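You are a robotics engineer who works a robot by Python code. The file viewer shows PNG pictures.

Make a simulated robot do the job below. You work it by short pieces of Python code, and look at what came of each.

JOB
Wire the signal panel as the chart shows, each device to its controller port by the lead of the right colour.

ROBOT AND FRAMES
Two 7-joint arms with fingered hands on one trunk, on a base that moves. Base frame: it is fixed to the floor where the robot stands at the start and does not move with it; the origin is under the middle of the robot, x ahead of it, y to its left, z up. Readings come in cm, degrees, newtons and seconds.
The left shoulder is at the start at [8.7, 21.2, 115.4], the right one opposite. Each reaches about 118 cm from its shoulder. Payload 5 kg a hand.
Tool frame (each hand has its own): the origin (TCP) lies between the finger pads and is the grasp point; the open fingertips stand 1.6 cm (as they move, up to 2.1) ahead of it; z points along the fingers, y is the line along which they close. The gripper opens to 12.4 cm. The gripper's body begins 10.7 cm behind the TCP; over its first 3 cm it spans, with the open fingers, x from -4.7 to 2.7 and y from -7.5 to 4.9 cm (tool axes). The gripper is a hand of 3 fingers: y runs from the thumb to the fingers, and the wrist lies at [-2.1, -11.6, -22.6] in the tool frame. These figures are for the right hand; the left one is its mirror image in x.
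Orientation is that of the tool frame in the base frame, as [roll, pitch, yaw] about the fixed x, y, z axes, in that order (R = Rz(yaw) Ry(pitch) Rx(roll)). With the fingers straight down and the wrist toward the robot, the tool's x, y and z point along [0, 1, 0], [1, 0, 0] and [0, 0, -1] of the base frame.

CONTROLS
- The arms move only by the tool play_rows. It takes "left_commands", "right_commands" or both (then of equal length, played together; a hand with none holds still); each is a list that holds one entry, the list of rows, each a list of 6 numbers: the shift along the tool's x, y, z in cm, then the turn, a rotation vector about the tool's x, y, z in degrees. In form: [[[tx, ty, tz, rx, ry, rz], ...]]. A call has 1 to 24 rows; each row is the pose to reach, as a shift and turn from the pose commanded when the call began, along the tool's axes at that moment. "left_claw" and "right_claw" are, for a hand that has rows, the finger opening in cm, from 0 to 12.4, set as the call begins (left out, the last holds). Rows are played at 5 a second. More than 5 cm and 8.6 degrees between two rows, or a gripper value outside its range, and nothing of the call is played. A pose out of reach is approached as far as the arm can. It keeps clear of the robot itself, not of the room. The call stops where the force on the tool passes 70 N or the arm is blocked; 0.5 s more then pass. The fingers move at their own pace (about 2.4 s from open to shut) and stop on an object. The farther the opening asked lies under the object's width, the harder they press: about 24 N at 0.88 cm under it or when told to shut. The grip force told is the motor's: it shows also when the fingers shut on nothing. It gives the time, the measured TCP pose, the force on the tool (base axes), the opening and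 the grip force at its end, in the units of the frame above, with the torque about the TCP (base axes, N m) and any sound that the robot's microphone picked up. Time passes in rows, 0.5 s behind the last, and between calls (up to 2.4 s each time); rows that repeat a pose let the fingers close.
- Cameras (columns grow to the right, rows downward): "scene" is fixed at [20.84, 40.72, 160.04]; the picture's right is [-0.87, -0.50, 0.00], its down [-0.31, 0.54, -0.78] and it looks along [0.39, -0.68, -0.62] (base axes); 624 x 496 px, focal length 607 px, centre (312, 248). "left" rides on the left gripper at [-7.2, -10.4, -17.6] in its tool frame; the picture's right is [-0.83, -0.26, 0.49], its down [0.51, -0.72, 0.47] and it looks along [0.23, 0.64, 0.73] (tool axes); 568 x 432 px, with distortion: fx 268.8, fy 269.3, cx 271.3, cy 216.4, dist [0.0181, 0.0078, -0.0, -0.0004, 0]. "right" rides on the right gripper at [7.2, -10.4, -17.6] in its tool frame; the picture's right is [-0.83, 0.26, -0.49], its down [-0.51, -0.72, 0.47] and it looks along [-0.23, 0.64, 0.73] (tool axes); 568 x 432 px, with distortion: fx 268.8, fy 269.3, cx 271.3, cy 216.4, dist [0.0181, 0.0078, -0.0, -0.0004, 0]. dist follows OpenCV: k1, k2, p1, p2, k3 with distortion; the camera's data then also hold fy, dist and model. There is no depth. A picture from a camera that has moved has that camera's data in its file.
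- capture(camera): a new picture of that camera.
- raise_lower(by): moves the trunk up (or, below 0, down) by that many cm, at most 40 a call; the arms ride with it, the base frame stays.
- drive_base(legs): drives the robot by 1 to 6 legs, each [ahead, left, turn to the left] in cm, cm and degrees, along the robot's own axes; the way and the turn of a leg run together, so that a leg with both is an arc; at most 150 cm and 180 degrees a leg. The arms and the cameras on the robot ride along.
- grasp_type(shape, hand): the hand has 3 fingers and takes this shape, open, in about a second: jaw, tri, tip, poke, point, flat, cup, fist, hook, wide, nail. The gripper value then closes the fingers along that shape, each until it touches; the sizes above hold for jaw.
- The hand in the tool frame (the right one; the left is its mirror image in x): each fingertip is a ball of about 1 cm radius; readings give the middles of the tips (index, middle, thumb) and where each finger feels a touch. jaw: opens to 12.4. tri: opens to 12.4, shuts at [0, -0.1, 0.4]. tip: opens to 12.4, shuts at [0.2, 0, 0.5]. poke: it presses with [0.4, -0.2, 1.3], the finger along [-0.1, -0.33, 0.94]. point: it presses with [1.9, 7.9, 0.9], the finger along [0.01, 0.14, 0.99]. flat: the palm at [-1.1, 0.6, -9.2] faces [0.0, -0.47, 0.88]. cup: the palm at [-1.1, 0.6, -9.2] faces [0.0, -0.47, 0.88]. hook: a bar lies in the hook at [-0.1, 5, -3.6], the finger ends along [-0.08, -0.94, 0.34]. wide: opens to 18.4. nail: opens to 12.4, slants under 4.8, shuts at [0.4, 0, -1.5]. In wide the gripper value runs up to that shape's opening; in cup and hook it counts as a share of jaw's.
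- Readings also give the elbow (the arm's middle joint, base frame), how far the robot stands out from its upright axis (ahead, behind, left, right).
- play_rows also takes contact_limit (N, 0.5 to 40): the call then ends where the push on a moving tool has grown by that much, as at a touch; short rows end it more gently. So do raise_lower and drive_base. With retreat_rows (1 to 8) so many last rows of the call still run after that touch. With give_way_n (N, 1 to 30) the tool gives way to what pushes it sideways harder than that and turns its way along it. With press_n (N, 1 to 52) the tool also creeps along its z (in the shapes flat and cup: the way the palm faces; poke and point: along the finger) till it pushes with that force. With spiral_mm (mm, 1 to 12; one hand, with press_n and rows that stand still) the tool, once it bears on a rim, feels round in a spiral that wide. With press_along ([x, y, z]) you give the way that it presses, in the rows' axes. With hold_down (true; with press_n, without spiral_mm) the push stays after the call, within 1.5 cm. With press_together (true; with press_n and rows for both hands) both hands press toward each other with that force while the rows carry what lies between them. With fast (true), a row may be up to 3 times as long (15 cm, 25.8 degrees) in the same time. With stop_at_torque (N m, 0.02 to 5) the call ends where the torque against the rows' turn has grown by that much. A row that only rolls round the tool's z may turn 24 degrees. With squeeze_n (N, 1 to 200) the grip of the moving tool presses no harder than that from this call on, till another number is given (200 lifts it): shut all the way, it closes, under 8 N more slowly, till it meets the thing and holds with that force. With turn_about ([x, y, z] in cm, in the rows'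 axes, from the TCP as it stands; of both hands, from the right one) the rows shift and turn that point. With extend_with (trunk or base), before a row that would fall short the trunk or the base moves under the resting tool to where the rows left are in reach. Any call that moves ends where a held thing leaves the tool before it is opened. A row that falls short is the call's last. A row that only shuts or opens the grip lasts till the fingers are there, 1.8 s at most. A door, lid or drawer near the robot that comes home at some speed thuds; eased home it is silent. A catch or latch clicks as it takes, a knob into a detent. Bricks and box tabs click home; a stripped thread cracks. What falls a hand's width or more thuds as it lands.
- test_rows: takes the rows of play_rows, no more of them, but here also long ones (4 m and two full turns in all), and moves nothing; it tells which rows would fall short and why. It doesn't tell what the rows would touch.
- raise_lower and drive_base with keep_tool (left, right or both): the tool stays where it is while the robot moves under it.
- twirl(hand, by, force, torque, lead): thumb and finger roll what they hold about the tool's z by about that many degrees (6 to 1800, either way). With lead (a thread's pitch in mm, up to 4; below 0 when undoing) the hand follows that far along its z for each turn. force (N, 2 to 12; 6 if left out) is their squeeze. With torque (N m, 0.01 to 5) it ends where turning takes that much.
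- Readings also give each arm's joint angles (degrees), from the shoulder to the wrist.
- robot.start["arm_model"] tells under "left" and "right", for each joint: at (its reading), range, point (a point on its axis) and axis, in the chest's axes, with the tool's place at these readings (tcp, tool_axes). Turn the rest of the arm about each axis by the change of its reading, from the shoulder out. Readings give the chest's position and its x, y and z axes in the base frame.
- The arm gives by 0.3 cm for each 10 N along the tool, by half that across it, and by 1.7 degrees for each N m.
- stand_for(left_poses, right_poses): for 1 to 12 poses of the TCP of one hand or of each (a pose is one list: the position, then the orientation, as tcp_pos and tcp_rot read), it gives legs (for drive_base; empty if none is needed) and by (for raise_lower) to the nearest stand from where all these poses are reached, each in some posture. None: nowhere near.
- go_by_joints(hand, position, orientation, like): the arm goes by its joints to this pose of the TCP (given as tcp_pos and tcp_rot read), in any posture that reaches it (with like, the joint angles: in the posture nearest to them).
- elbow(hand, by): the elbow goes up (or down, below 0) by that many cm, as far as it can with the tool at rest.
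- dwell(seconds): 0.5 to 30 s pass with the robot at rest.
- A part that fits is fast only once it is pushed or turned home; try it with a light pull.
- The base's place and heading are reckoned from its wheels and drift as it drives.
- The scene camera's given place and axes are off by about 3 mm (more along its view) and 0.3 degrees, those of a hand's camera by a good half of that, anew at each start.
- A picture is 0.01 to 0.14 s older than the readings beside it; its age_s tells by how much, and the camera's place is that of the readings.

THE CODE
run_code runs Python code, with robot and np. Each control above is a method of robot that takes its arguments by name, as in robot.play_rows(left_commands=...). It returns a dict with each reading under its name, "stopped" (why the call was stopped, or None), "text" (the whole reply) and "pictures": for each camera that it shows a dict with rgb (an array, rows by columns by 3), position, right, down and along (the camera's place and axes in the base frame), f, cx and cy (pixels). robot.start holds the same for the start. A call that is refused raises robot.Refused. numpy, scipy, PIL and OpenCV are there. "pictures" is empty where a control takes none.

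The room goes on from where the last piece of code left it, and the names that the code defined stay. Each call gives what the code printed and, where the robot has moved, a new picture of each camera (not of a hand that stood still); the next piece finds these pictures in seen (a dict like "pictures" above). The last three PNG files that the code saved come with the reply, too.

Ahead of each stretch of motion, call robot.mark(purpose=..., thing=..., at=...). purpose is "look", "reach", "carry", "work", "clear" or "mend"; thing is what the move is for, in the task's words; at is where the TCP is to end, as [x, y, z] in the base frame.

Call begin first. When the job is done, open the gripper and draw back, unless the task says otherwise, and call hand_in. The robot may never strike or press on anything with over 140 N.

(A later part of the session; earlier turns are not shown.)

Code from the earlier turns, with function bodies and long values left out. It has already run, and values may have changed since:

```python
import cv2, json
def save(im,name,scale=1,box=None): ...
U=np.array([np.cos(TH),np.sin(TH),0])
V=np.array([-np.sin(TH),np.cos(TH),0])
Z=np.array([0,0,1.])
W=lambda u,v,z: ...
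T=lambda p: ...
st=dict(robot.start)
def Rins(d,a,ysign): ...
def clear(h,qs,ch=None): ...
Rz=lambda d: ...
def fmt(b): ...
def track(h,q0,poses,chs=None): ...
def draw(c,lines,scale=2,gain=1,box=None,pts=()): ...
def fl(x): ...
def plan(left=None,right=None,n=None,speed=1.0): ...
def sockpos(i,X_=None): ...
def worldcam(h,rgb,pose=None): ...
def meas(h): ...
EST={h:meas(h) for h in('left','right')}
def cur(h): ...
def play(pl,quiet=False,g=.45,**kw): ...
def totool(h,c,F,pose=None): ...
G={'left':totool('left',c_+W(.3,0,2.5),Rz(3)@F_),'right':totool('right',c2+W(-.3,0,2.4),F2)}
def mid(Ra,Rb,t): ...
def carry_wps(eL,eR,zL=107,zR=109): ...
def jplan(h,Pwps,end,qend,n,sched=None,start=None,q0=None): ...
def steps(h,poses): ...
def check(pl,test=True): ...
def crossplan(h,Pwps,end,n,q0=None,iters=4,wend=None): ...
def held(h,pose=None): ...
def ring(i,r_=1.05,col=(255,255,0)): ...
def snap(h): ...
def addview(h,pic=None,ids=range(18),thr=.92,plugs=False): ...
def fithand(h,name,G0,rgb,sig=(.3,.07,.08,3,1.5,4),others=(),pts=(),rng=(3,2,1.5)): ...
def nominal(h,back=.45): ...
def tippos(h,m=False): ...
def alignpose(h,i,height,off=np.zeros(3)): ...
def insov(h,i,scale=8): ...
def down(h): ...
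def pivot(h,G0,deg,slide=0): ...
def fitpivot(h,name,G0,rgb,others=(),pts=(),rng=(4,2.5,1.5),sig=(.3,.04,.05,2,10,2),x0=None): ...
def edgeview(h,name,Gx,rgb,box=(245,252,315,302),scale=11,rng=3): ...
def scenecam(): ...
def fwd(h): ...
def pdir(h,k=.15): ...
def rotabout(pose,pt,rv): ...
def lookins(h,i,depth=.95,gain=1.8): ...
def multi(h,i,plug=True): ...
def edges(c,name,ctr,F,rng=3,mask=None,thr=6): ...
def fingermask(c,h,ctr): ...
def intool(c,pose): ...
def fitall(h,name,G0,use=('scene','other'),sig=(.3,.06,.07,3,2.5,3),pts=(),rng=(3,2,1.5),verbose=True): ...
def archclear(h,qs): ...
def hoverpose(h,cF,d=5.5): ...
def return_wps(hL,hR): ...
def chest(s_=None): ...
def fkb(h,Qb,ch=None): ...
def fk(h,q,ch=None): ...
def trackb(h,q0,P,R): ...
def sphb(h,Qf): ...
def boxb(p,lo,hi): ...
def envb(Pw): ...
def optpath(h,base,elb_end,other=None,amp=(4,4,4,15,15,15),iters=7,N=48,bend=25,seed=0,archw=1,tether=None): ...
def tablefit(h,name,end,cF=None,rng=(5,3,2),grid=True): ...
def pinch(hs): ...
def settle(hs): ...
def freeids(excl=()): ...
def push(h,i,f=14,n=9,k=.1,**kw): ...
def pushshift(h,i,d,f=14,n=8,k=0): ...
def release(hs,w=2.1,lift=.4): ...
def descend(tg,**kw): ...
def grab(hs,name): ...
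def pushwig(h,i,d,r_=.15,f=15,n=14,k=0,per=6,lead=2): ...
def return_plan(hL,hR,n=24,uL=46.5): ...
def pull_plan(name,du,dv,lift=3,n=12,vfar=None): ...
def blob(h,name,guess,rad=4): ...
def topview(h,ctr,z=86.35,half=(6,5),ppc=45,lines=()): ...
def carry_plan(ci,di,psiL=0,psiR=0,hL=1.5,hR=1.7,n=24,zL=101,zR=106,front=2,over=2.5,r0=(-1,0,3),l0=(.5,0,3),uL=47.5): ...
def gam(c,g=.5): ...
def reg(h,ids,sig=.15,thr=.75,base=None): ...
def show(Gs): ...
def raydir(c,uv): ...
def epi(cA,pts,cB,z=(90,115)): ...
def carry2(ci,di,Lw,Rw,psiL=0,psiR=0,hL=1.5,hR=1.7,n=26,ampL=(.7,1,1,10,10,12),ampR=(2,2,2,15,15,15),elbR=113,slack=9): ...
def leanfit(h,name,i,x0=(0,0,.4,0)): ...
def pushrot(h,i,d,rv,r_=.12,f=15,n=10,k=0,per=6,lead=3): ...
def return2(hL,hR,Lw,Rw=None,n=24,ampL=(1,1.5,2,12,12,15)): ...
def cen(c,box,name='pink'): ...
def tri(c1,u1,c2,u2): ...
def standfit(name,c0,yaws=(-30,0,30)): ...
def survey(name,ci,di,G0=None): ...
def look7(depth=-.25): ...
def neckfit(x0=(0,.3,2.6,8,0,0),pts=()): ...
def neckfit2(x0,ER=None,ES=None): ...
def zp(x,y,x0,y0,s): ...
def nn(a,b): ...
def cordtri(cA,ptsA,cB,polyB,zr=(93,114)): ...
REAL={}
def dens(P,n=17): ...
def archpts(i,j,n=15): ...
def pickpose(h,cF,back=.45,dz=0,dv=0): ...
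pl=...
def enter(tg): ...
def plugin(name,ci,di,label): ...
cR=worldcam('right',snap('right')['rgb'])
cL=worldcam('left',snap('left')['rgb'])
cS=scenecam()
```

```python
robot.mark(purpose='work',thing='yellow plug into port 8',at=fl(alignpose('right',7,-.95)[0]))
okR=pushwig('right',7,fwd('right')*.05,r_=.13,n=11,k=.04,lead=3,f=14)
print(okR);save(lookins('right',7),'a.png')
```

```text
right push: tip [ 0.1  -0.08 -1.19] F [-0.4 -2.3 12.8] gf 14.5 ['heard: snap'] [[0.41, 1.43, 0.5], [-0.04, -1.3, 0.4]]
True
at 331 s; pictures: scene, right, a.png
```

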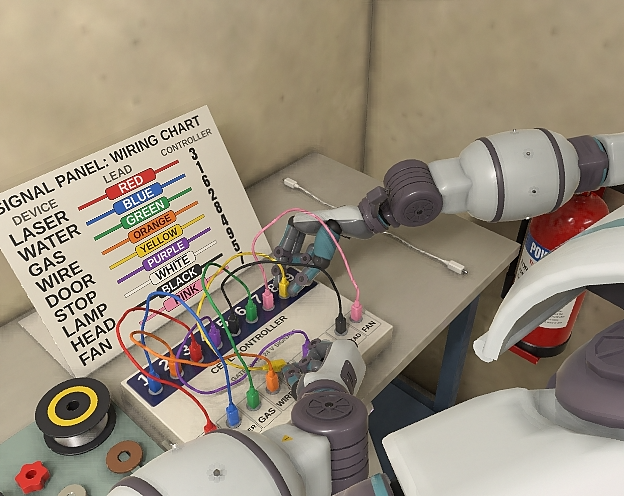

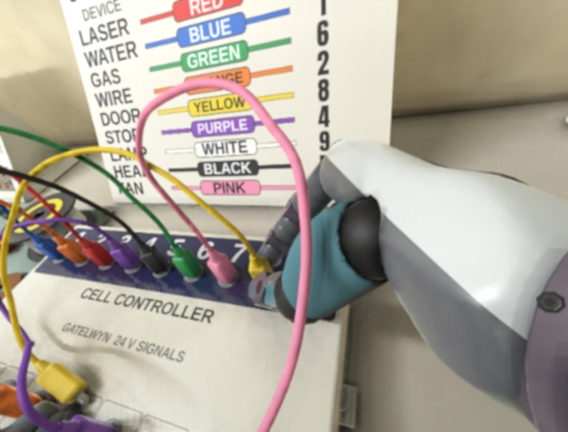

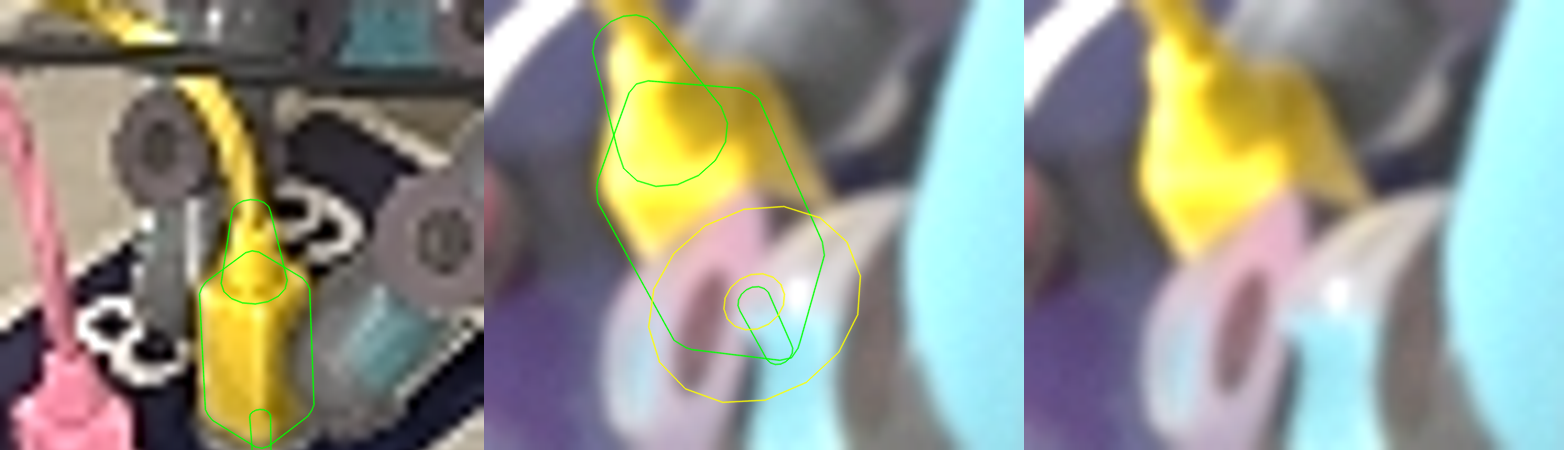

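```python
cR=worldcam('right',snap('right')['rgb']);cL=worldcam('left',snap('left')['rgb']);cS=scenecam()
def grid(c,box,s,gain=1.1,step=20):
    im=draw(c,[],s,gain,box)
    for x_ in range((box[0]//step+1)*step,box[2],step):X_=int((x_-box[0]+.5)*s);cv2.line(im,(X_,0),(X_,12),(0,255,255),1);cv2.putText(im,str(x_),(X_-12,24),0,.4,(255,0,0),1)
    for y_ in range((box[1]//step+1)*step,box[3],step):Y_=int((y_-box[1]+.5)*s);cv2.line(im,(0,Y_),(12,Y_),(0,255,255),1);cv2.putText(im,str(y_),(14,Y_+4),0,.4,(255,0,0),1)
    return im
save(grid(cS,(160,190,380,420),5),'a.png');save(grid(cR,(0,60,340,432),3,1),'b.png');save(grid(cL,(60,220,340,432),4,1.2),'c.png')
```

```text
at 331 s; pictures: a.png, b.png, c.png
```

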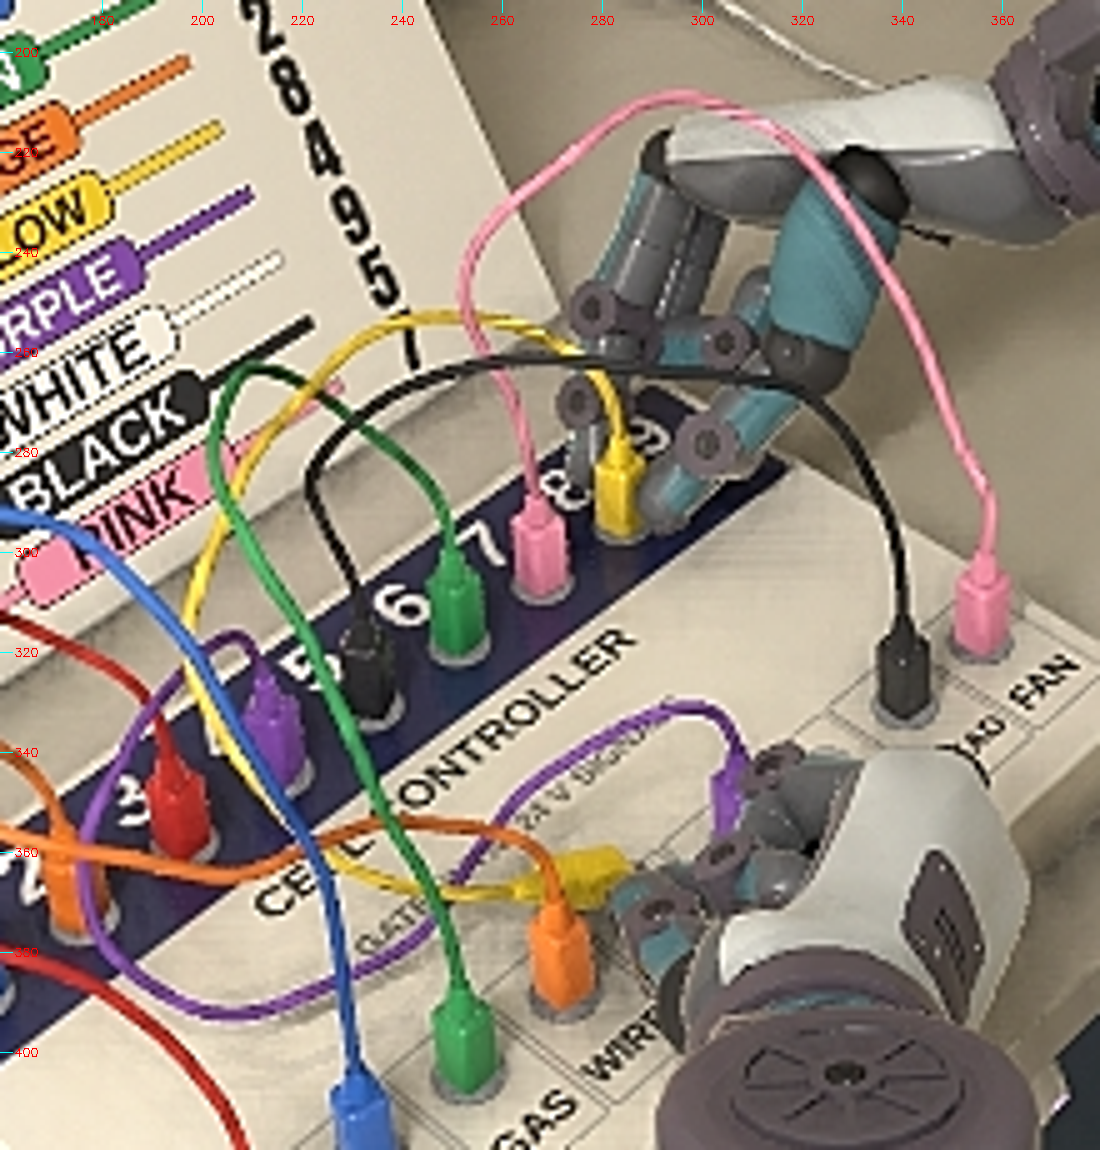

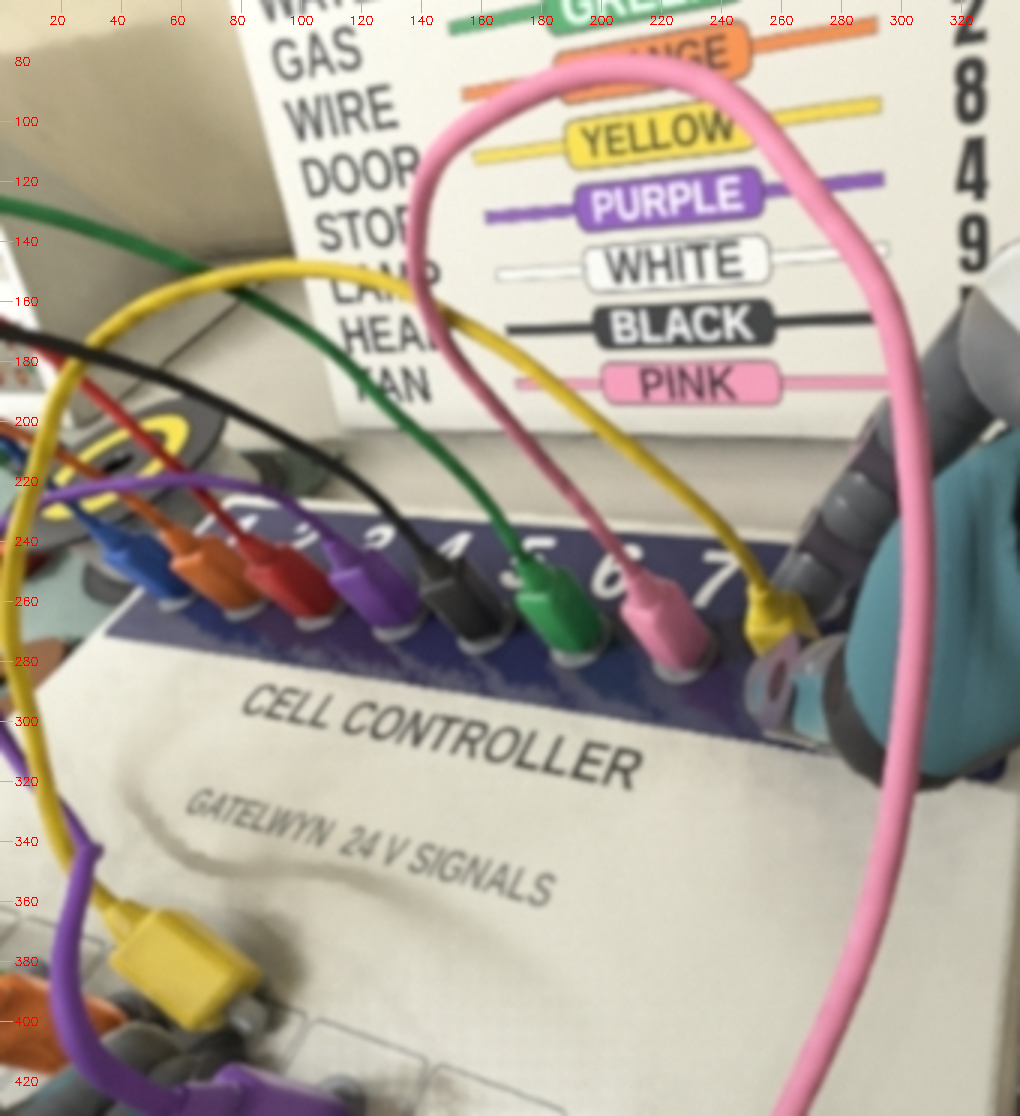

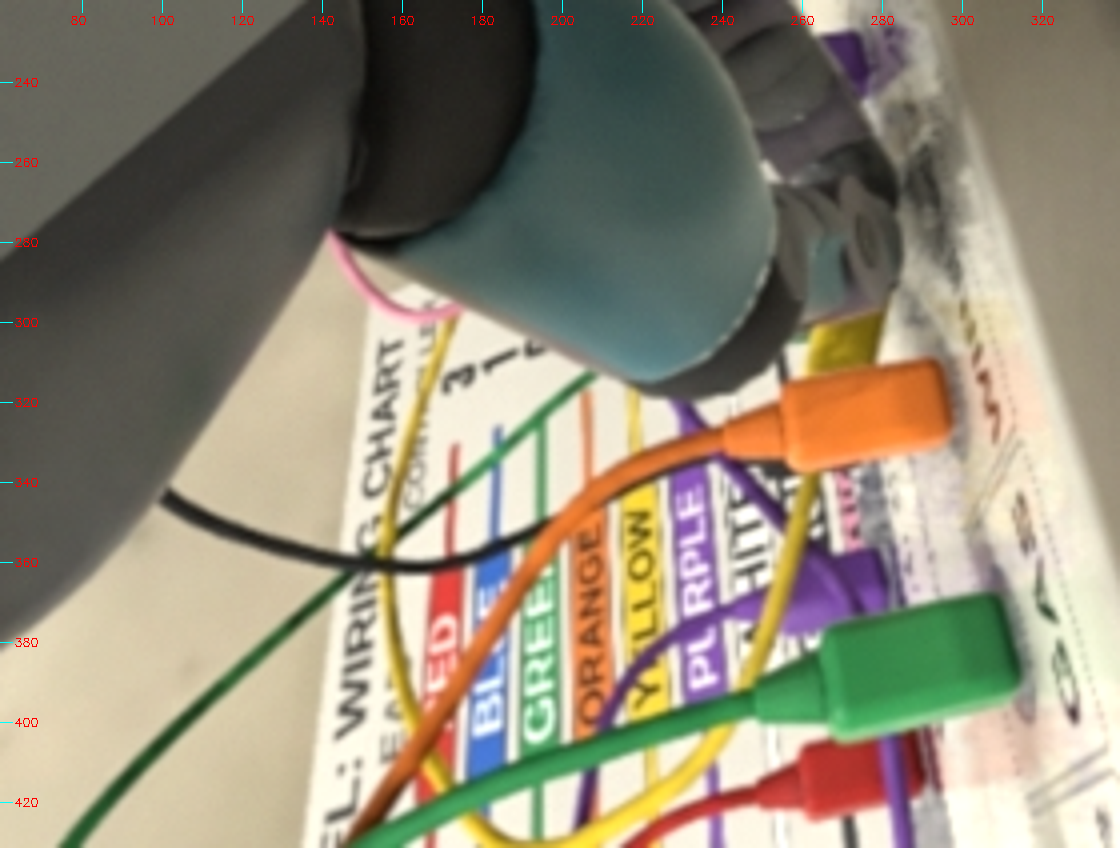

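```python
sp=lambda L:[(160+(x_+.5)/5-.5,190+(y_+.5)/5-.5) for x_,y_ in L]
rp=lambda L:[((x_+.5)/3-.5,60+(y_+.5)/3-.5) for x_,y_ in L]
lp=lambda L:[(60+(x_+.5)/4-.5,220+(y_+.5)/4-.5) for x_,y_ in L]
print('yellow');yR=rp([(760,590),(715,525),(620,440),(520,360),(440,310),(370,280),(290,267),(200,278),(130,310),(80,360),(45,440),(18,540),(10,640),(28,740),(55,850),(105,915)])
o=cordtri(cS,sp([(615,400),(590,365),(520,325),(440,317),(370,340),(300,400),(240,475),(200,570),(192,670),(235,760),(310,845),(400,888),(490,892)]),cR,yR,zr=(90,112))
print('pink');o=cordtri(cS,sp([(520,420),(485,355),(465,290),(490,225),(570,160),(660,100),(740,113),(820,175),(900,300),(960,440)]),cR,rp([(635,575),(560,480),(480,385),(430,305),(415,230),(435,165),(510,105),(600,68),(700,80),(770,135),(840,225),(895,330),(915,480),(912,700),(885,900),(830,1040),(785,1115)]),zr=(93,112))
print('black');o=cordtri(cS,sp([(335,550),(312,490),(330,440),(400,390),(500,362),(620,362)]),cL,lp([(560,520),(480,555),(420,567),(340,560),(240,530),(165,495)]),zr=(93,112))
print('green');o=cordtri(cS,sp([(420,480),(340,415),(260,368),(215,420),(230,510),(300,630)]),cL,lp([(595,375),(480,465),(380,550),(230,680),(130,780),(65,845)]),zr=(93,112))
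print('purple');o=cordtri(cS,sp([(720,720),(670,705),(570,750),(500,820),(440,910),(330,985)]),cR,rp([(180,1095),(110,1075),(70,1020),(65,940),(80,880),(97,850),(60,800),(0,735)]),zr=(90,100))
```

```text
yellow
[283. 270.] [([65.6, -8.5, 95.6], np.float64(0.2)), ([59.1, -2.1, 103.5], np.float64(0.7))]
[278. 263.] [([65.7, -7.6, 97.6], np.float64(0.5)), ([60.1, -2.1, 104.2], np.float64(0.5))]
[264. 255.] [([66.3, -5.2, 100.4], np.float64(0.8)), ([62.3, -1.6, 104.8], np.float64(0.4))]
[248. 253.] [([67.1, -2.6, 101.9], np.float64(0.5)), ([64.9, -0.8, 104.2], np.float64(0.3))]
[234. 258.] [([68.1, -0.7, 101.6], np.float64(0.4)), ([66.5, 0.6, 103.3], np.float64(0.5))]
[220. 270.] [([70.5, 0.5, 98.6], np.float64(0.4)), ([66.2, 3.7, 103.1], np.float64(0.7))]
[208. 285.] [([72.7, 1.5, 94.8], np.float64(0.2)), ([65.9, 6.3, 102.2], np.float64(0.9))]
[200. 304.] [([65.0, 8.8, 100.8], np.float64(0.8))]
[198. 324.] [([63.5, 10.5, 99.1], np.float64(0.3))]
[207. 342.] [([61.5, 11.0, 97.3], np.float64(0.2))]
[222. 359.] [([59.2, 10.6, 95.1], np.float64(0.3))]
[240. 367.] [([57.2, 9.1, 93.5], np.float64(0.1))]
[258. 368.] [([55.9, 6.9, 92.4], np.float64(1.0))]
pink
[264. 274.] [([65.9, -4.5, 97.2], np.float64(0.5))]
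[257. 261.] [([66.2, -3.5, 100.3], np.float64(0.8))]
[253. 248.] [([74.9, -10.4, 94.1], np.float64(0.7)), ([66.7, -3.4, 102.7], np.float64(0.8))]
[258. 235.] [([73.5, -10.6, 97.6], np.float64(0.6)), ([66.8, -4.7, 104.4], np.float64(0.5))]
[274. 222.] [([70.0, -11.2, 101.7], np.float64(0.7)), ([65.9, -7.3, 105.8], np.float64(0.8))]
[292. 210.] [([66.1, -11.6, 105.7], np.float64(0.7)), ([65.5, -10.8, 106.4], np.float64(0.3))]
[308. 212.] [([64.4, -13.3, 105.1], np.float64(0.2)), ([62.3, -11.0, 107.3], np.float64(1.8))]
[324. 225.] [([62.2, -14.7, 103.0], np.float64(0.7)), ([59.6, -11.7, 105.9], np.float64(0.4))]
[340. 250.] [([58.8, -14.7, 99.7], np.float64(1.6))]
[352. 278.] []
black
[227. 300.] [([64.9, 4.1, 98.3], np.float64(3.0))]
[222. 288.] [([66.4, 3.5, 99.4], np.float64(0.1))]
[226. 278.] [([64.4, 4.2, 103.0], np.float64(0.2))]
[240. 268.] [([62.0, 3.4, 105.7], np.float64(0.4))]
[260. 262.] []
[284. 262.] []
green
[244. 286.] [([65.5, 0.1, 98.0], np.float64(0.2))]
[228. 273.] [([66.0, 2.5, 101.9], np.float64(0.1))]
[212. 263.] [([65.8, 5.2, 105.5], np.float64(0.1))]
[203. 274.] [([63.0, 8.9, 107.6], np.float64(2.4))]
[206. 292.] []
[220. 316.] []
purple
[304. 334.] [([53.7, -0.5, 95.3], np.float64(0.7))]
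[294. 331.] [([54.6, 0.7, 96.2], np.float64(0.1))]
[274. 340.] [([56.0, 3.3, 95.4], np.float64(0.9))]
[260. 354.] [([56.7, 5.7, 93.9], np.float64(0.9))]
[248. 372.] [([56.7, 8.2, 92.2], np.float64(0.2))]
[226. 387.] [([57.6, 11.7, 91.3], np.float64(0.2))]
at 331 s; pictures: none, as the robot has not moved
```

```python
REAL[(6,17)]=dens([(65.8,-4.75,92),(65.9,-4.5,97.2),(66.2,-3.5,100.3),(66.7,-3.4,102.7),(66.8,-4.7,104.4),(65.9,-7.3,105.8),(65.5,-10.8,106.4),(62.5,-12.3,106),(59,-13,102.5),(55,-13,98.3),(53.3,-12.35,95),(53.3,-12.35,92)])
REAL[(4,16)]=dens([(65.8,2.85,92),(66,3.5,99),(64.4,4.2,103),(62,3.4,105.7),(58.5,0,106.3),(55.5,-4,104),(53.7,-7.5,99.5),(53.3,-8.55,92)])
tR=np.array([.16,-.05,.43])
def atips(u,v,z,psi,a=45):
    R=Rins(Rz(psi)@-V,a,1);return W(u,v,z)-R@tR,R
Rst=Rins(Rz(-10)@-U,43,1);pL0,RL0=cur('left');pR0,RR0=cur('right')
print(T(pR0+RR0@tR))
pl=plan(left=[(pL0-U*2.2+Z*1.2,mid(RL0,Rst,.5)),(W(48.3,3.2,94.5),Rst)],right=[(pR0+Z*1.6,RR0),atips(65.7,-8.2,95,2),atips(65.6,-7.1,95.5,4)],n=8)
check(pl)
crane=[atips(68.3,-7,98.3,25),atips(69.3,-4.3,103,50),atips(67.3,-1.3,108,52),atips(62,1,109.3,50),atips(56.5,1,108.5,46)]
qs,er=track('right',st['right_joint angles'],pl['right']+crane);print(er.max(),np.round(qs[-5:]),fmt(clear('right',qs[-5:])))
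```

```text
[65.49 -9.15 91.77]
left 8 (np.float64(0.9), np.float64(2.3)) err 0.0 margin [92, 80, 38, 1, 136, 69, 147] q [78, 67, -109, 143, -6, -39, 11] {'table': (4.1, 'hand', 0), 'panel': (0.4, 'hand', 0)}
right 8 (np.float64(0.7), np.float64(1.1)) err 0.0 margin [103, 69, 71, 35, 107, 85, 101] q [67, 46, -76, 109, 57, -30, 66] {'table': (4.8, 'hand', 0), 'panel': (1.1, 'hand', 0), 'ext': (2.5, 'up', 0)}
arms (14.3, 'hand', 'hand', 0)
   ['every row is in reach']
0.0047870280014641695 [[ 84.  42. -91.  94. 115. -31.   9.]
 [ 85.  30. -83.  78. 128. -59. -15.]
 [ 88.  30. -83.  83. 128. -58.  -9.]
 [ 89.  34. -85.  95. 124. -51.  -1.]
 [ 90.  40. -89. 107. 119. -42.   8.]] {'side': (10.7, 'fore', 0), 'table': (11.0, 'hand', 0), 'panel': (7.3, 'hand', 0), 'chart': (10.4, 'hand', 0)}
at 331 s; pictures: scene
```

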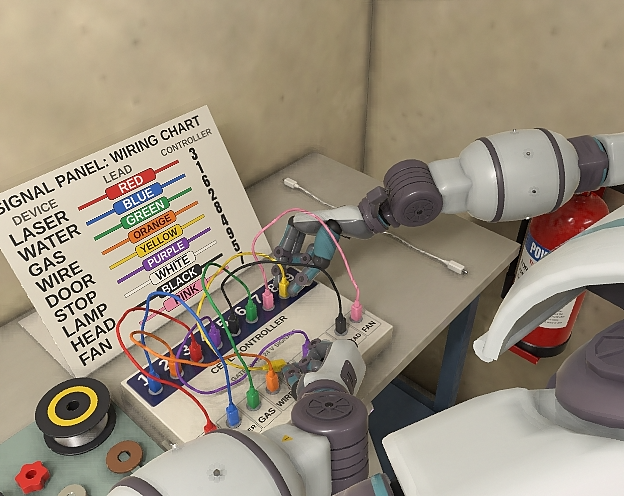

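```python
a=plan(left=[(pL0-U*2.2+Z*1.2,mid(RL0,Rst,.5)),(W(48.6,3.2,94.5),Rst)],n=10)['left']
b=plan(right=[(pR0+Z*1.8,RR0),atips(65.7,-8.2,95,2),atips(65.65,-7.1,95.4,4)],n=7)['right']
b=[(pR0+Z*.3,RR0),(pR0+Z*.5,RR0),(pR0+Z*.55,RR0)]+[(p+Z*max(0,pR0[2]+.7-p[2]),R) for p,R in b]
pl={'left':a,'right':b};check(pl)
robot.mark(purpose='mend',thing='yellow lead, ring the cord with the fingers',at=fl(b[-1][0]))
r=play(pl,g=.8,right_claw=2.0)
cR=worldcam('right',snap('right')['rgb']);cS=scenecam()
save(np.hstack([draw(cR,[],5,1.1,(200,200,320,320)),draw(cS,[],7.5,1.1,(245,235,325,315))]),'a.png')
```

```text
left 10 (np.float64(0.7), np.float64(1.7)) err 0.0 margin [92, 80, 38, 1, 136, 68, 147] q [78, 67, -109, 143, -5, -38, 11] {'table': (4.1, 'hand', 0), 'panel': (0.4, 'hand', 0)}
right 10 (np.float64(0.9), np.float64(1.2)) err 0.0 margin [103, 69, 71, 35, 107, 85, 101] q [67, 46, -76, 109, 57, -30, 66] {'table': (4.8, 'hand', 0), 'panel': (1.1, 'hand', 0), 'ext': (2.5, 'up', 0)}
arms (14.3, 'hand', 'hand', 0)
   ['every row is in reach']
stop: None t 334.4
  l tcp [48.58  3.34 94.45] d [-0.02  0.14 -0.05] [0.2 0.1 0.1] F [ 0.6 -0.4  0.6] w 0.01 gf 14.4 q [77, 67, -108, 143, -5, -38, 10] elb [ 35.  59. 125.]
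  r tcp [65.64 -7.22 94.97] d [-0.09  0.29 -0.62] [-0.2  0.1 -0.2] F [-0.1  0.1  0.1] w 1.87 gf 0.1 q [66, 46, -76, 108, 56, -30, 66] elb [ 25. -57. 115.]
at 334 s; pictures: scene, right, left, a.png
```

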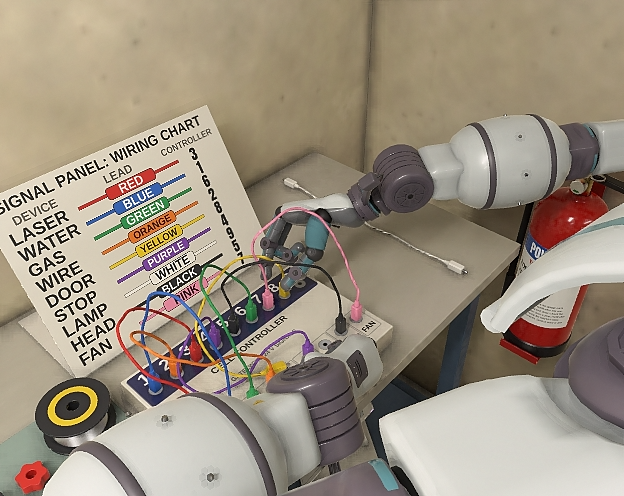

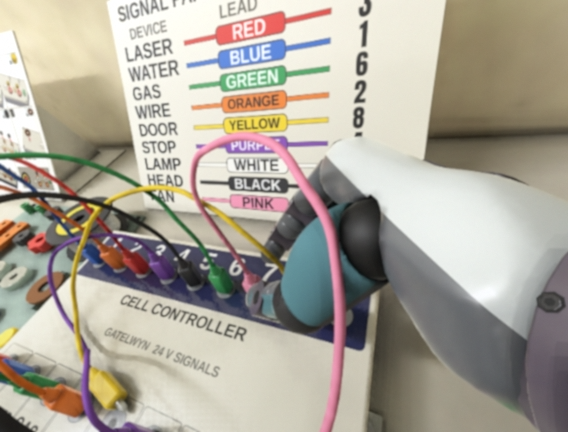

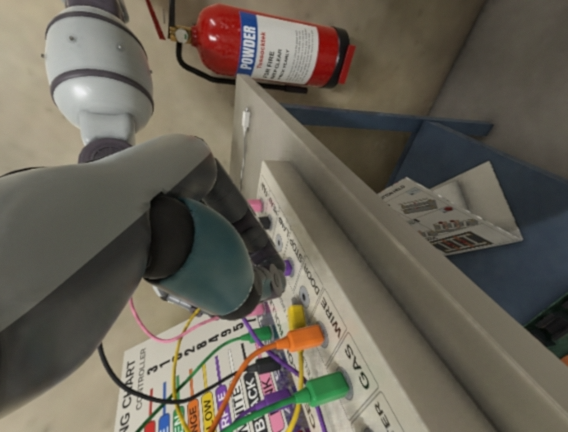

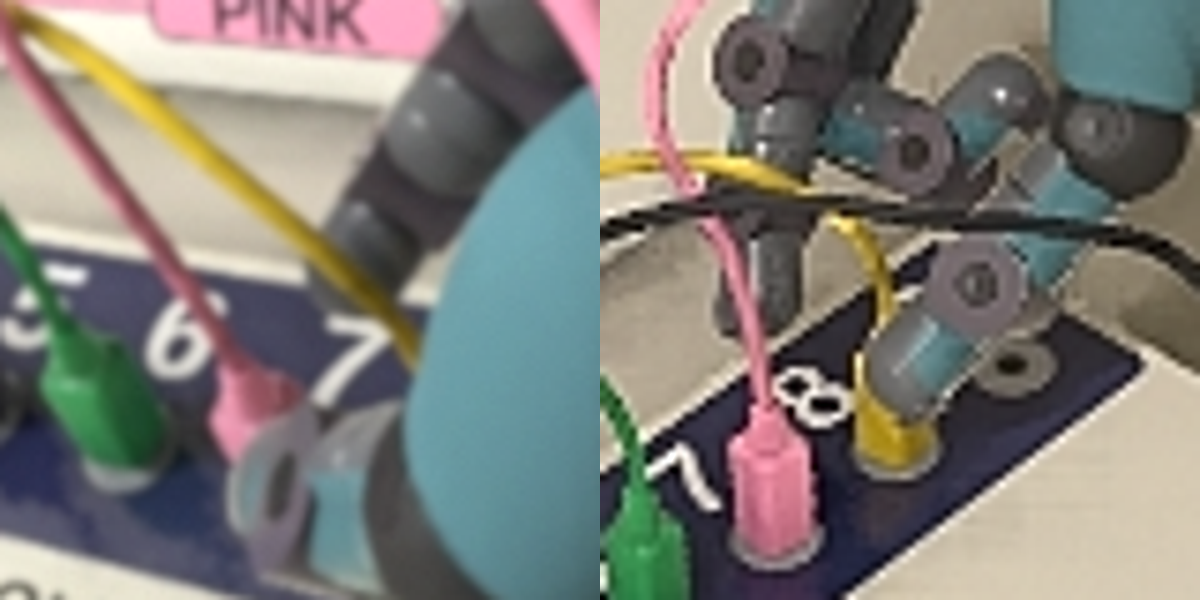

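```python
pR0,RR0=cur('right')
b=[(pR0+Z*.1,RR0),(pR0+Z*.2,RR0),(pR0+Z*.3,RR0)]+plan(right=[atips(68.3,-6.9,98.3,25),atips(69.3,-4.3,103,50),atips(67.3,-1.3,108,52),atips(62.5,.8,109.3,50)],n=17)['right']
pl={'left':[cur('left')]*len(b),'right':b};check(pl)
robot.mark(purpose='mend',thing='yellow lead, lift the cord to stand the loose plug up',at=fl(b[-1][0]))
r=play(pl,g=.8,right_claw=0,left_claw=2.8,contact_limit=3.5)
cS=scenecam();save(draw(cS,[],5,1.1,(160,170,380,410)),'a.png')
```

```text
left 20 (np.float64(0.0), np.float64(0.0)) err 0.0 margin [93, 80, 39, 1, 159, 77, 162] q [77, 67, -108, 143, -5, -38, 10] {'panel': (3.3, 'hand', 19)}
right 20 (np.float64(2.4), np.float64(4.3)) err 0.0 margin [88, 52, 64, 35, 44, 52, 105] q [82, 33, -75, 94, 117, -57, 3] {'panel': (4.0, 'hand', 0), 'ext': (3.8, 'up', 0)}
arms (16.9, 'hand', 'hand', 0)
   ['every row is in reach']
stop: stopped in row 7 (right hand): the force on the tool changed by as much as was asked; the commanded pose now lies on the row's line, as far along as the tool got t 338.4
  l tcp [48.56  3.34 94.44] d [-0.02  0.02 -0.02] [0. 0. 0.] F [-0.7 -0.2  0.3] w 2.73 gf 0.0 q [77, 67, -108, 143, -5, -38, 10] elb [ 35.  59. 125.]
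  r tcp [67.14 -7.24 96.49] d [  4.28  -7.81 -13.  ] [  0.1  -0.  -36.2] F [-0.   0.6  0.4] w 0.0 gf 14.1 q [75, 45, -83, 102, 84, -27, 39] elb [ 28. -57. 119.]
   ["stopped in row 7 (right hand): the force on the tool changed by as much as was asked; the commanded pose now lies on the row's line, as far along as the tool got"]
at 338 s; pictures: scene, right, left, a.png
```

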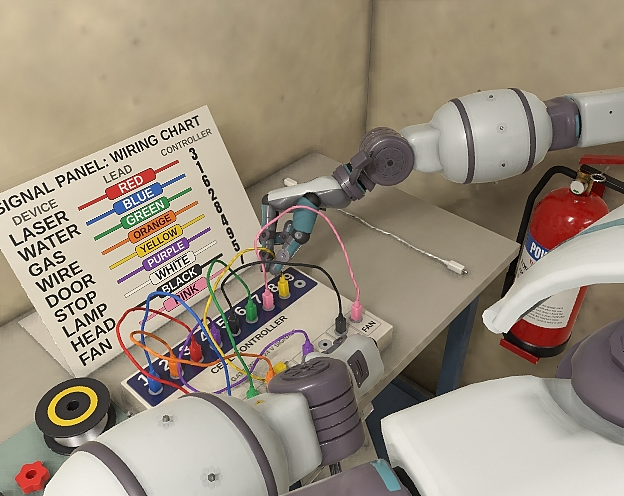

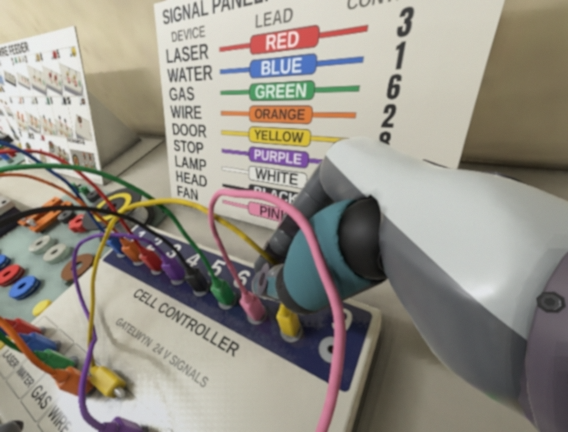

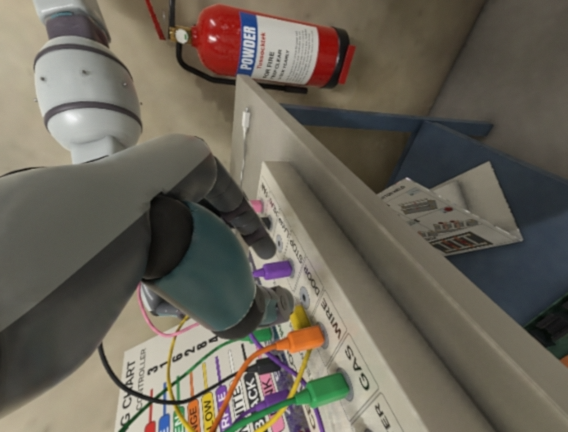

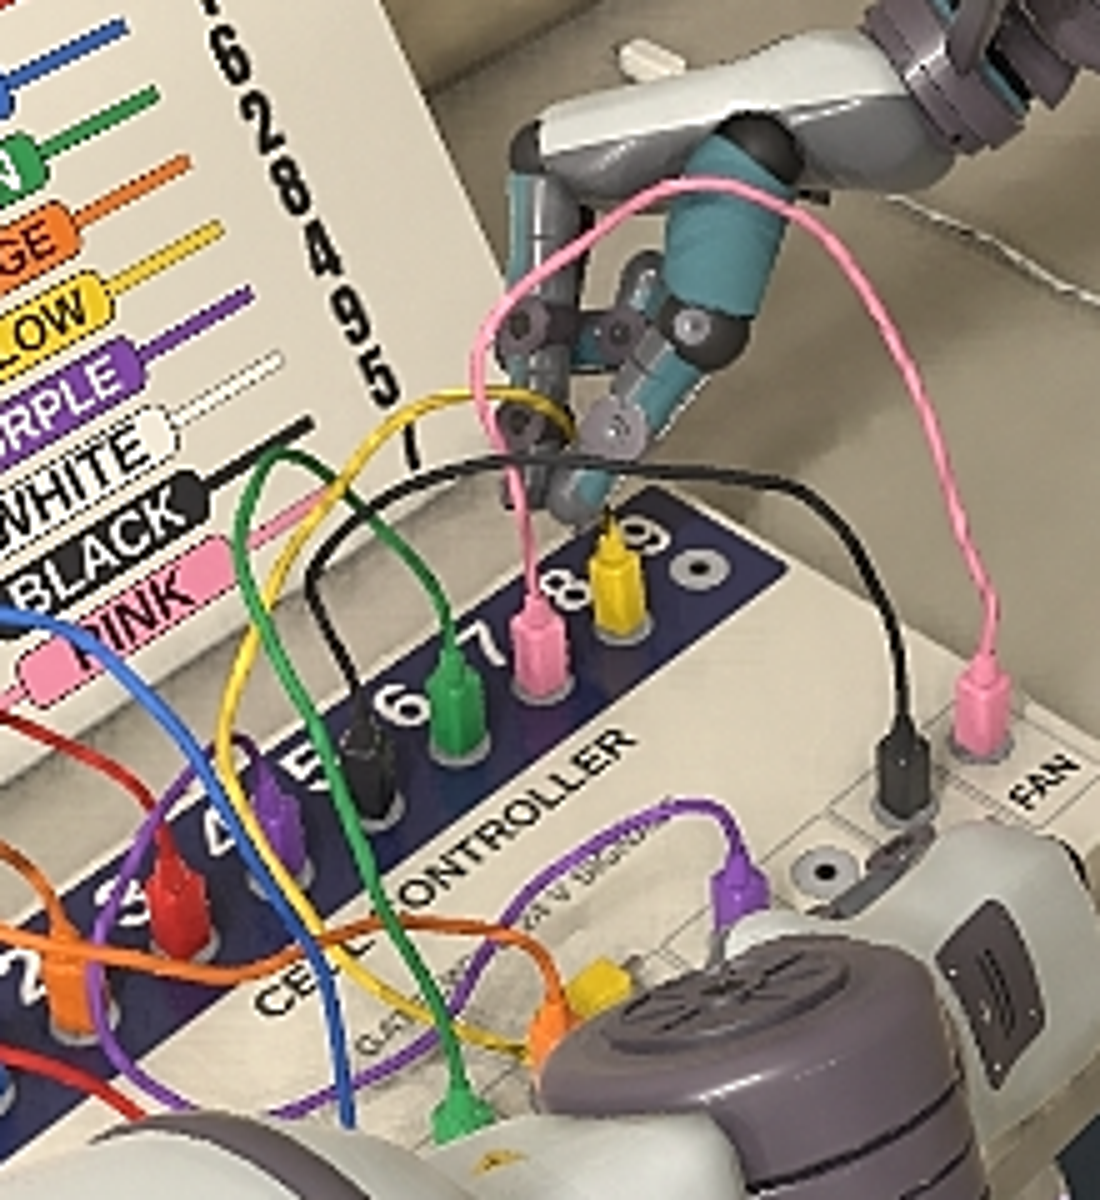

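```python
EST['right']=meas('right')
b=plan(right=[atips(68.2,-6.3,99.5,32),atips(69,-4.3,103.3,50),atips(67.3,-1.3,108,52),atips(62.5,.8,109.3,50)],n=16)['right']
pl={'right':b};check(pl)
r=play(pl,g=.8,contact_limit=4.5)
cS=scenecam();save(draw(cS,[],5,1.1,(160,170,380,410)),'a.png')
```

```text
right 16 (np.float64(2.2), np.float64(3.9)) err 0.0 margin [88, 52, 64, 43, 44, 51, 137] q [82, 33, -75, 94, 116, -57, 3] {'panel': (5.5, 'hand', 0)}
arms (17.9, 'hand', 'hand', 15)
   ['every row is in reach']
stop: stopped in row 12 (right hand): the force on the tool changed by as much as was asked; the commanded pose now lies on the row's line, as far along as the tool got t 343.4
  r tcp [ 69.07  -3.43 105.41] d [ 6.21 -4.   -4.08] [0.  0.1 0.7] F [-0.5 -0.6 -1.6] w 0.0 gf 14.0 q [80, 29, -72, 80, 119, -64, -9] elb [ 38. -48. 120.]
   ["stopped in row 12 (right hand): the force on the tool changed by as much as was asked; the commanded pose now lies on the row's line, as far along as the tool got"]
at 344 s; pictures: scene, right, a.png
```

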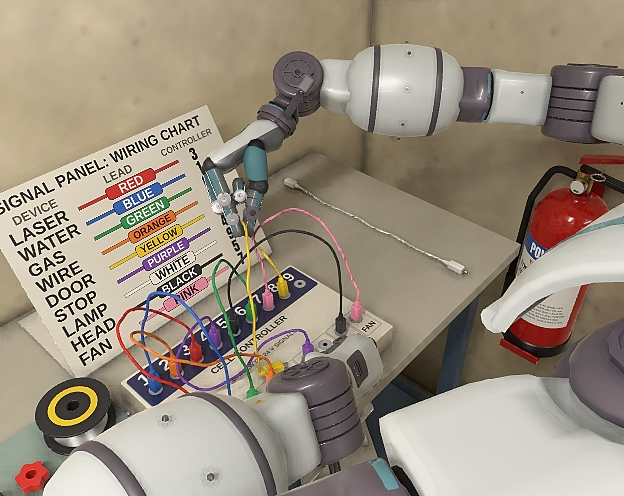

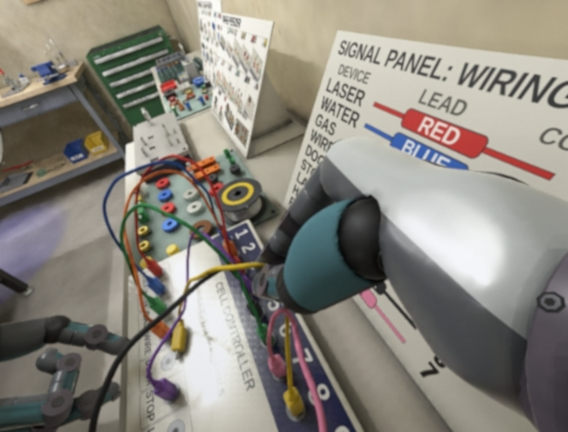

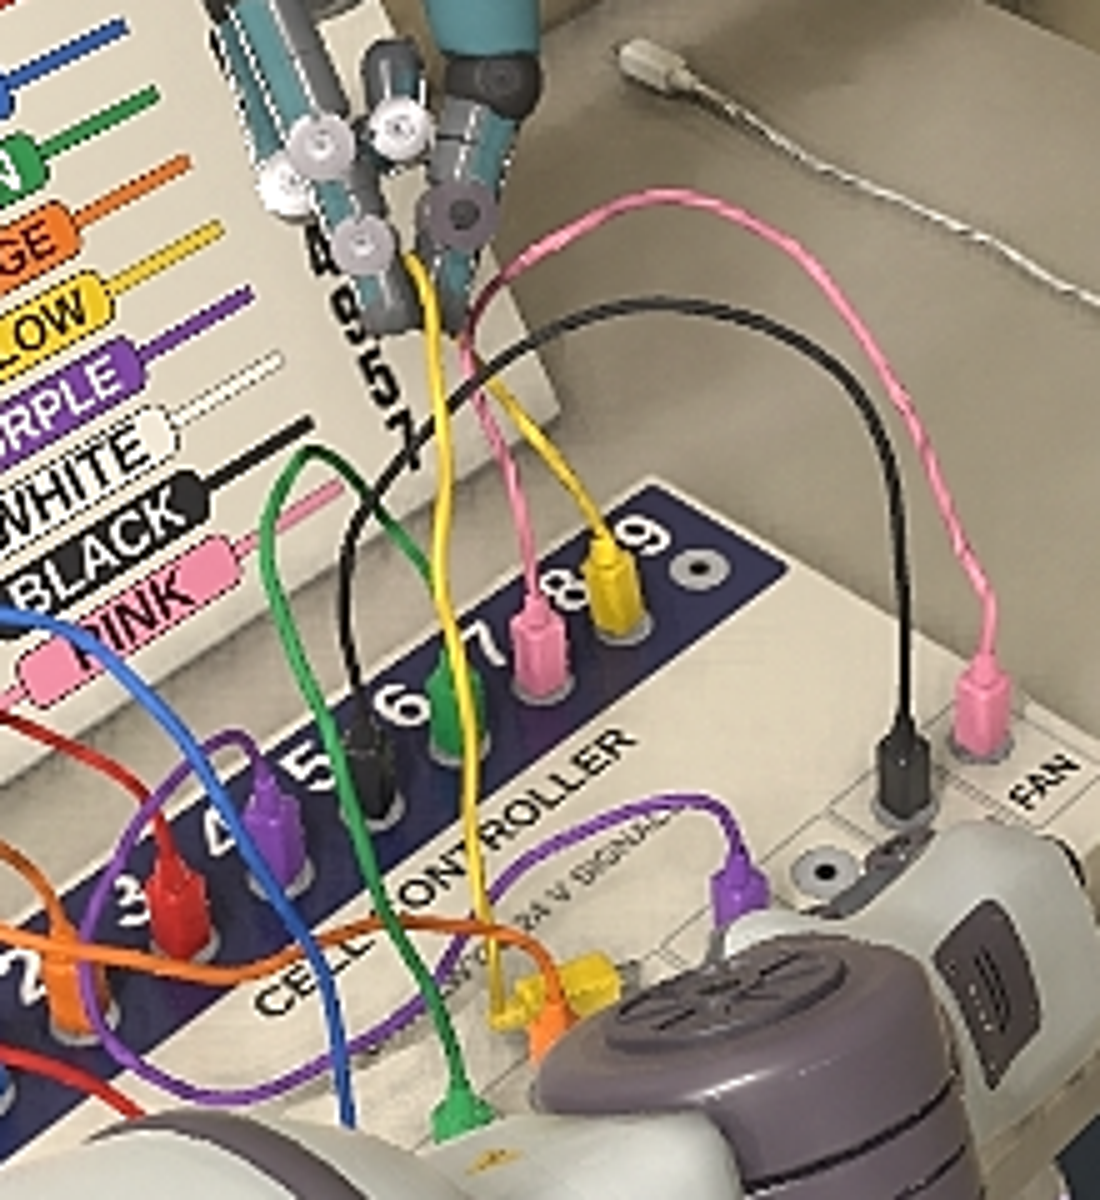

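```python
EST['right']=meas('right');p,R=cur('right');print(T(p+R@tR))
b=plan(right=[atips(68,-3.2,105.1,38,66),atips(66.8,-2.2,106.2,33,73),atips(64,-.8,108.3,35,73),atips(60.5,.5,109.3,42,70)],n=14)['right']
print([round(float(-R[2,2]),2) for p,R in b])
pl={'right':b};check(pl)
```

```text
[ 68.71  -3.21 105.22]
[0.72, 0.75, 0.79, 0.82, 0.85, 0.88, 0.91, 0.93, 0.95, 0.96, 0.96, 0.95, 0.94, 0.94]
right 14 (np.float64(2.2), np.float64(3.8)) err 0.0 margin [77, 53, 61, 32, 46, 52, 135] q [93, 37, -85, 112, 84, -51, 29] {}
arms (16.1, 'hand', 'hand', 13)
   ['every row is in reach']
at 344 s; pictures: scene
```

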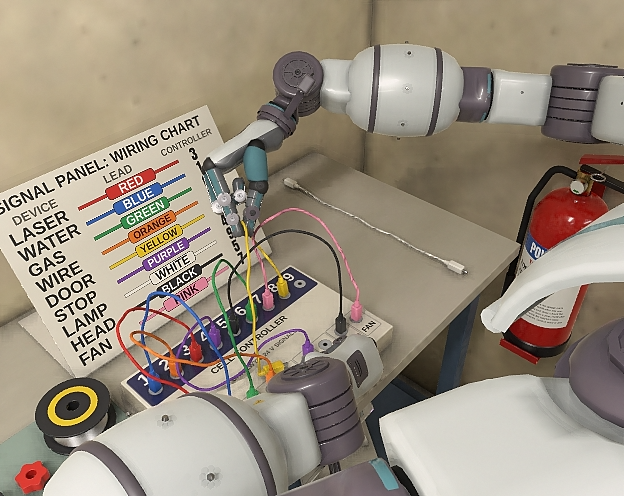

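```python
b=plan(right=[atips(68,-3.2,105.1,38,25),atips(66.8,-2.2,106.2,33,17),atips(64,-.8,108.3,35,17),atips(60.5,.5,109.3,42,20)],n=14)['right']
print([round(float(-R[2,2]),2) for p,R in b])
pl={'right':b};Q=check(pl)
if steps('right',b)[1]<8.4 and -b[-1][1][2,2]<.4:
    robot.mark(purpose='mend',thing='yellow lead, lift the cord to stand the loose plug up',at=fl(b[-1][0]))
    r=play(pl,g=.8,contact_limit=4.5)
    cS=scenecam();save(draw(cS,[],5,1.1,(160,170,380,410)),'a.png')
```

```text
[0.69, 0.66, 0.61, 0.57, 0.52, 0.47, 0.42, 0.37, 0.32, 0.29, 0.29, 0.31, 0.33, 0.34]
right 14 (np.float64(2.1), np.float64(3.8)) err 0.0 margin [91, 52, 75, 50, 31, 51, 164] q [70, 35, -68, 94, 131, -54, 4] {'ext': (5.7, 'fore', 10)}
arms (16.1, 'hand', 'hand', 13)
   ['every row is in reach']
stop: stopped in row 11 (right hand): the force on the tool changed by as much as was asked; the commanded pose now lies on the row's line, as far along as the tool got t 347.3
  r tcp [ 65.69  -1.85 107.06] d [ 4.85 -2.04 -2.24] [ 2.5  2.2 -8. ] F [-1.5 -1.3 -1.8] w 0.0 gf 14.4 q [66, 34, -65, 88, 132, -51, 3] elb [ 31. -50. 113.]
   ["stopped in row 11 (right hand): the force on the tool changed by as much as was asked; the commanded pose now lies on the row's line, as far along as the tool got"]
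at 347 s; pictures: scene, right, a.png
```

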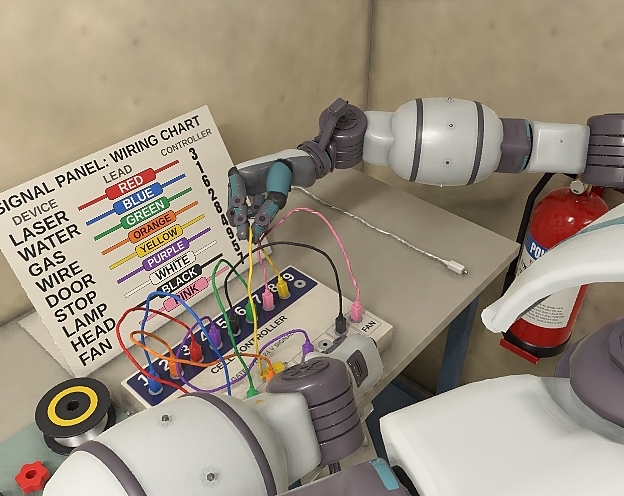

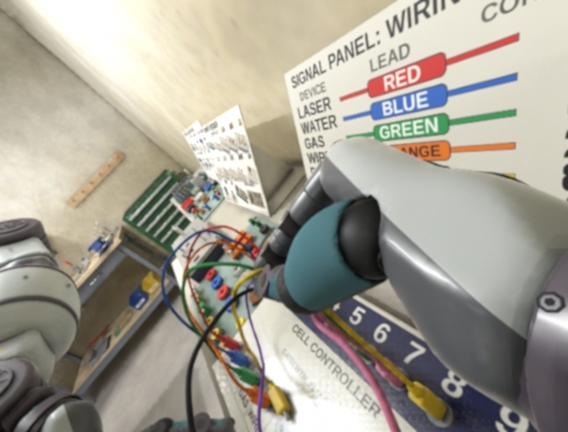

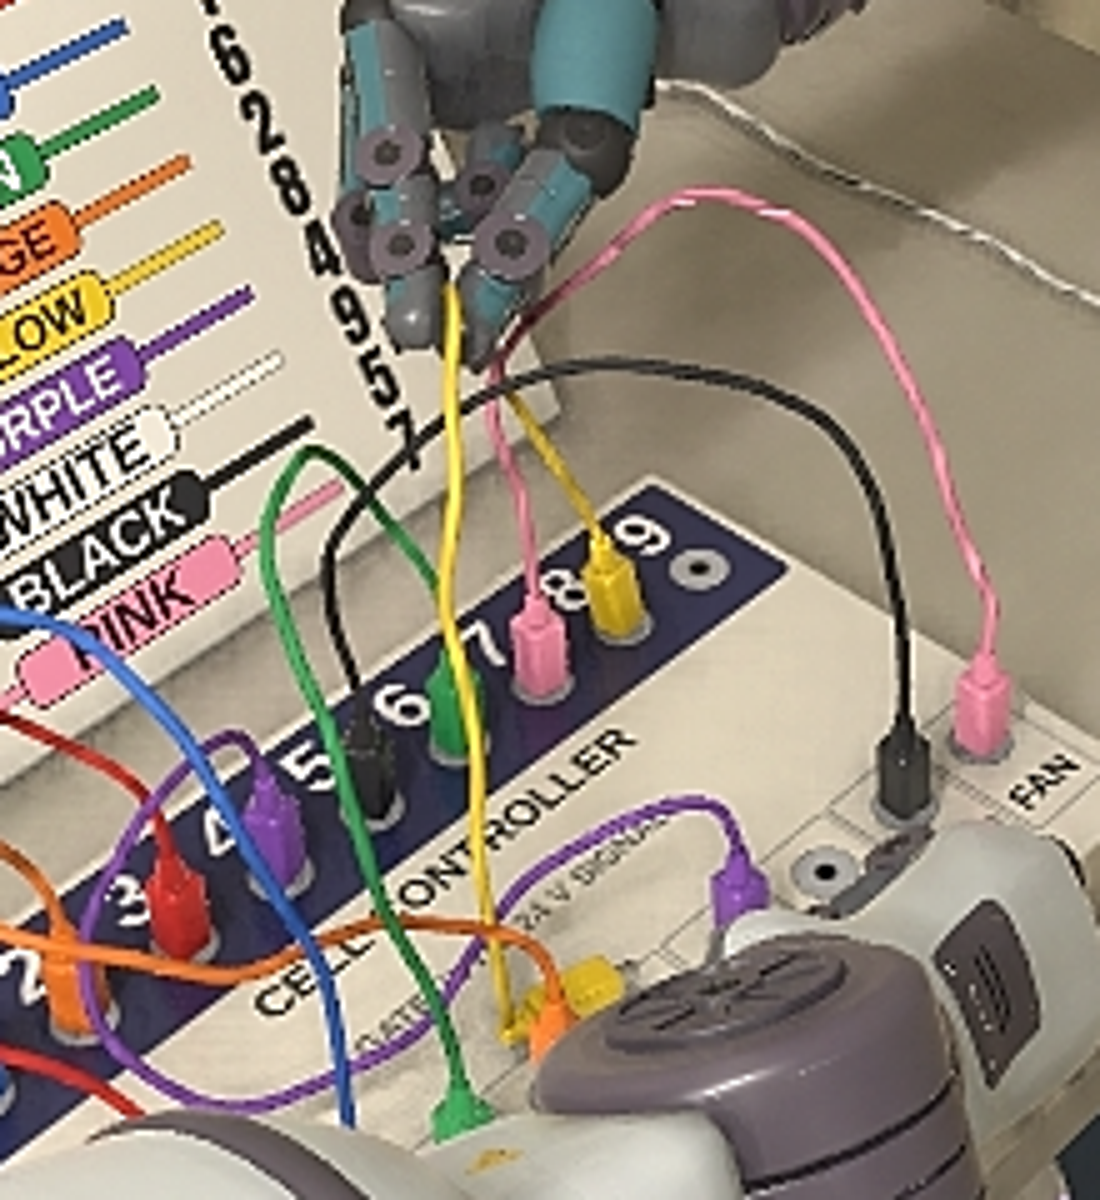

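```python
EST['right']=meas('right');p,R=cur('right');print(T(p+R@tR))
b=[(p,R)]*2+plan(right=[atips(63.5,-.6,108.3,35,17),atips(60.5,.5,109.3,42,20)],n=8)['right']
r=play({'right':b},g=.8,contact_limit=4,squeeze_n=1)
print(st['right_fingertips'])
cS=scenecam();save(draw(cS,[],5,1.1,(160,170,380,410)),'a.png')
```

```text
[ 65.4   -1.5  107.09]
stop: stopped in row 4 (right hand): the force on the tool changed by as much as was asked; the commanded pose now lies on the row's line, as far along as the tool got t 348.8
  r tcp [ 65.58  -1.75 107.17] d [ 4.74 -1.94 -2.13] [ 2.2  1.9 -7.9] F [ 0.2 -1.9 -3.4] w 0.0 gf 1.7 q [66, 34, -65, 88, 132, -51, 3] elb [ 31. -51. 112.]
   ["stopped in row 4 (right hand): the force on the tool changed by as much as was asked; the commanded pose now lies on the row's line, as far along as the tool got"]
[[0.31, 0.32, 0.41], [-1.27, -0.44, -6.22], [-0.28, -1.01, 0.57]]
at 349 s; pictures: scene, a.png
```

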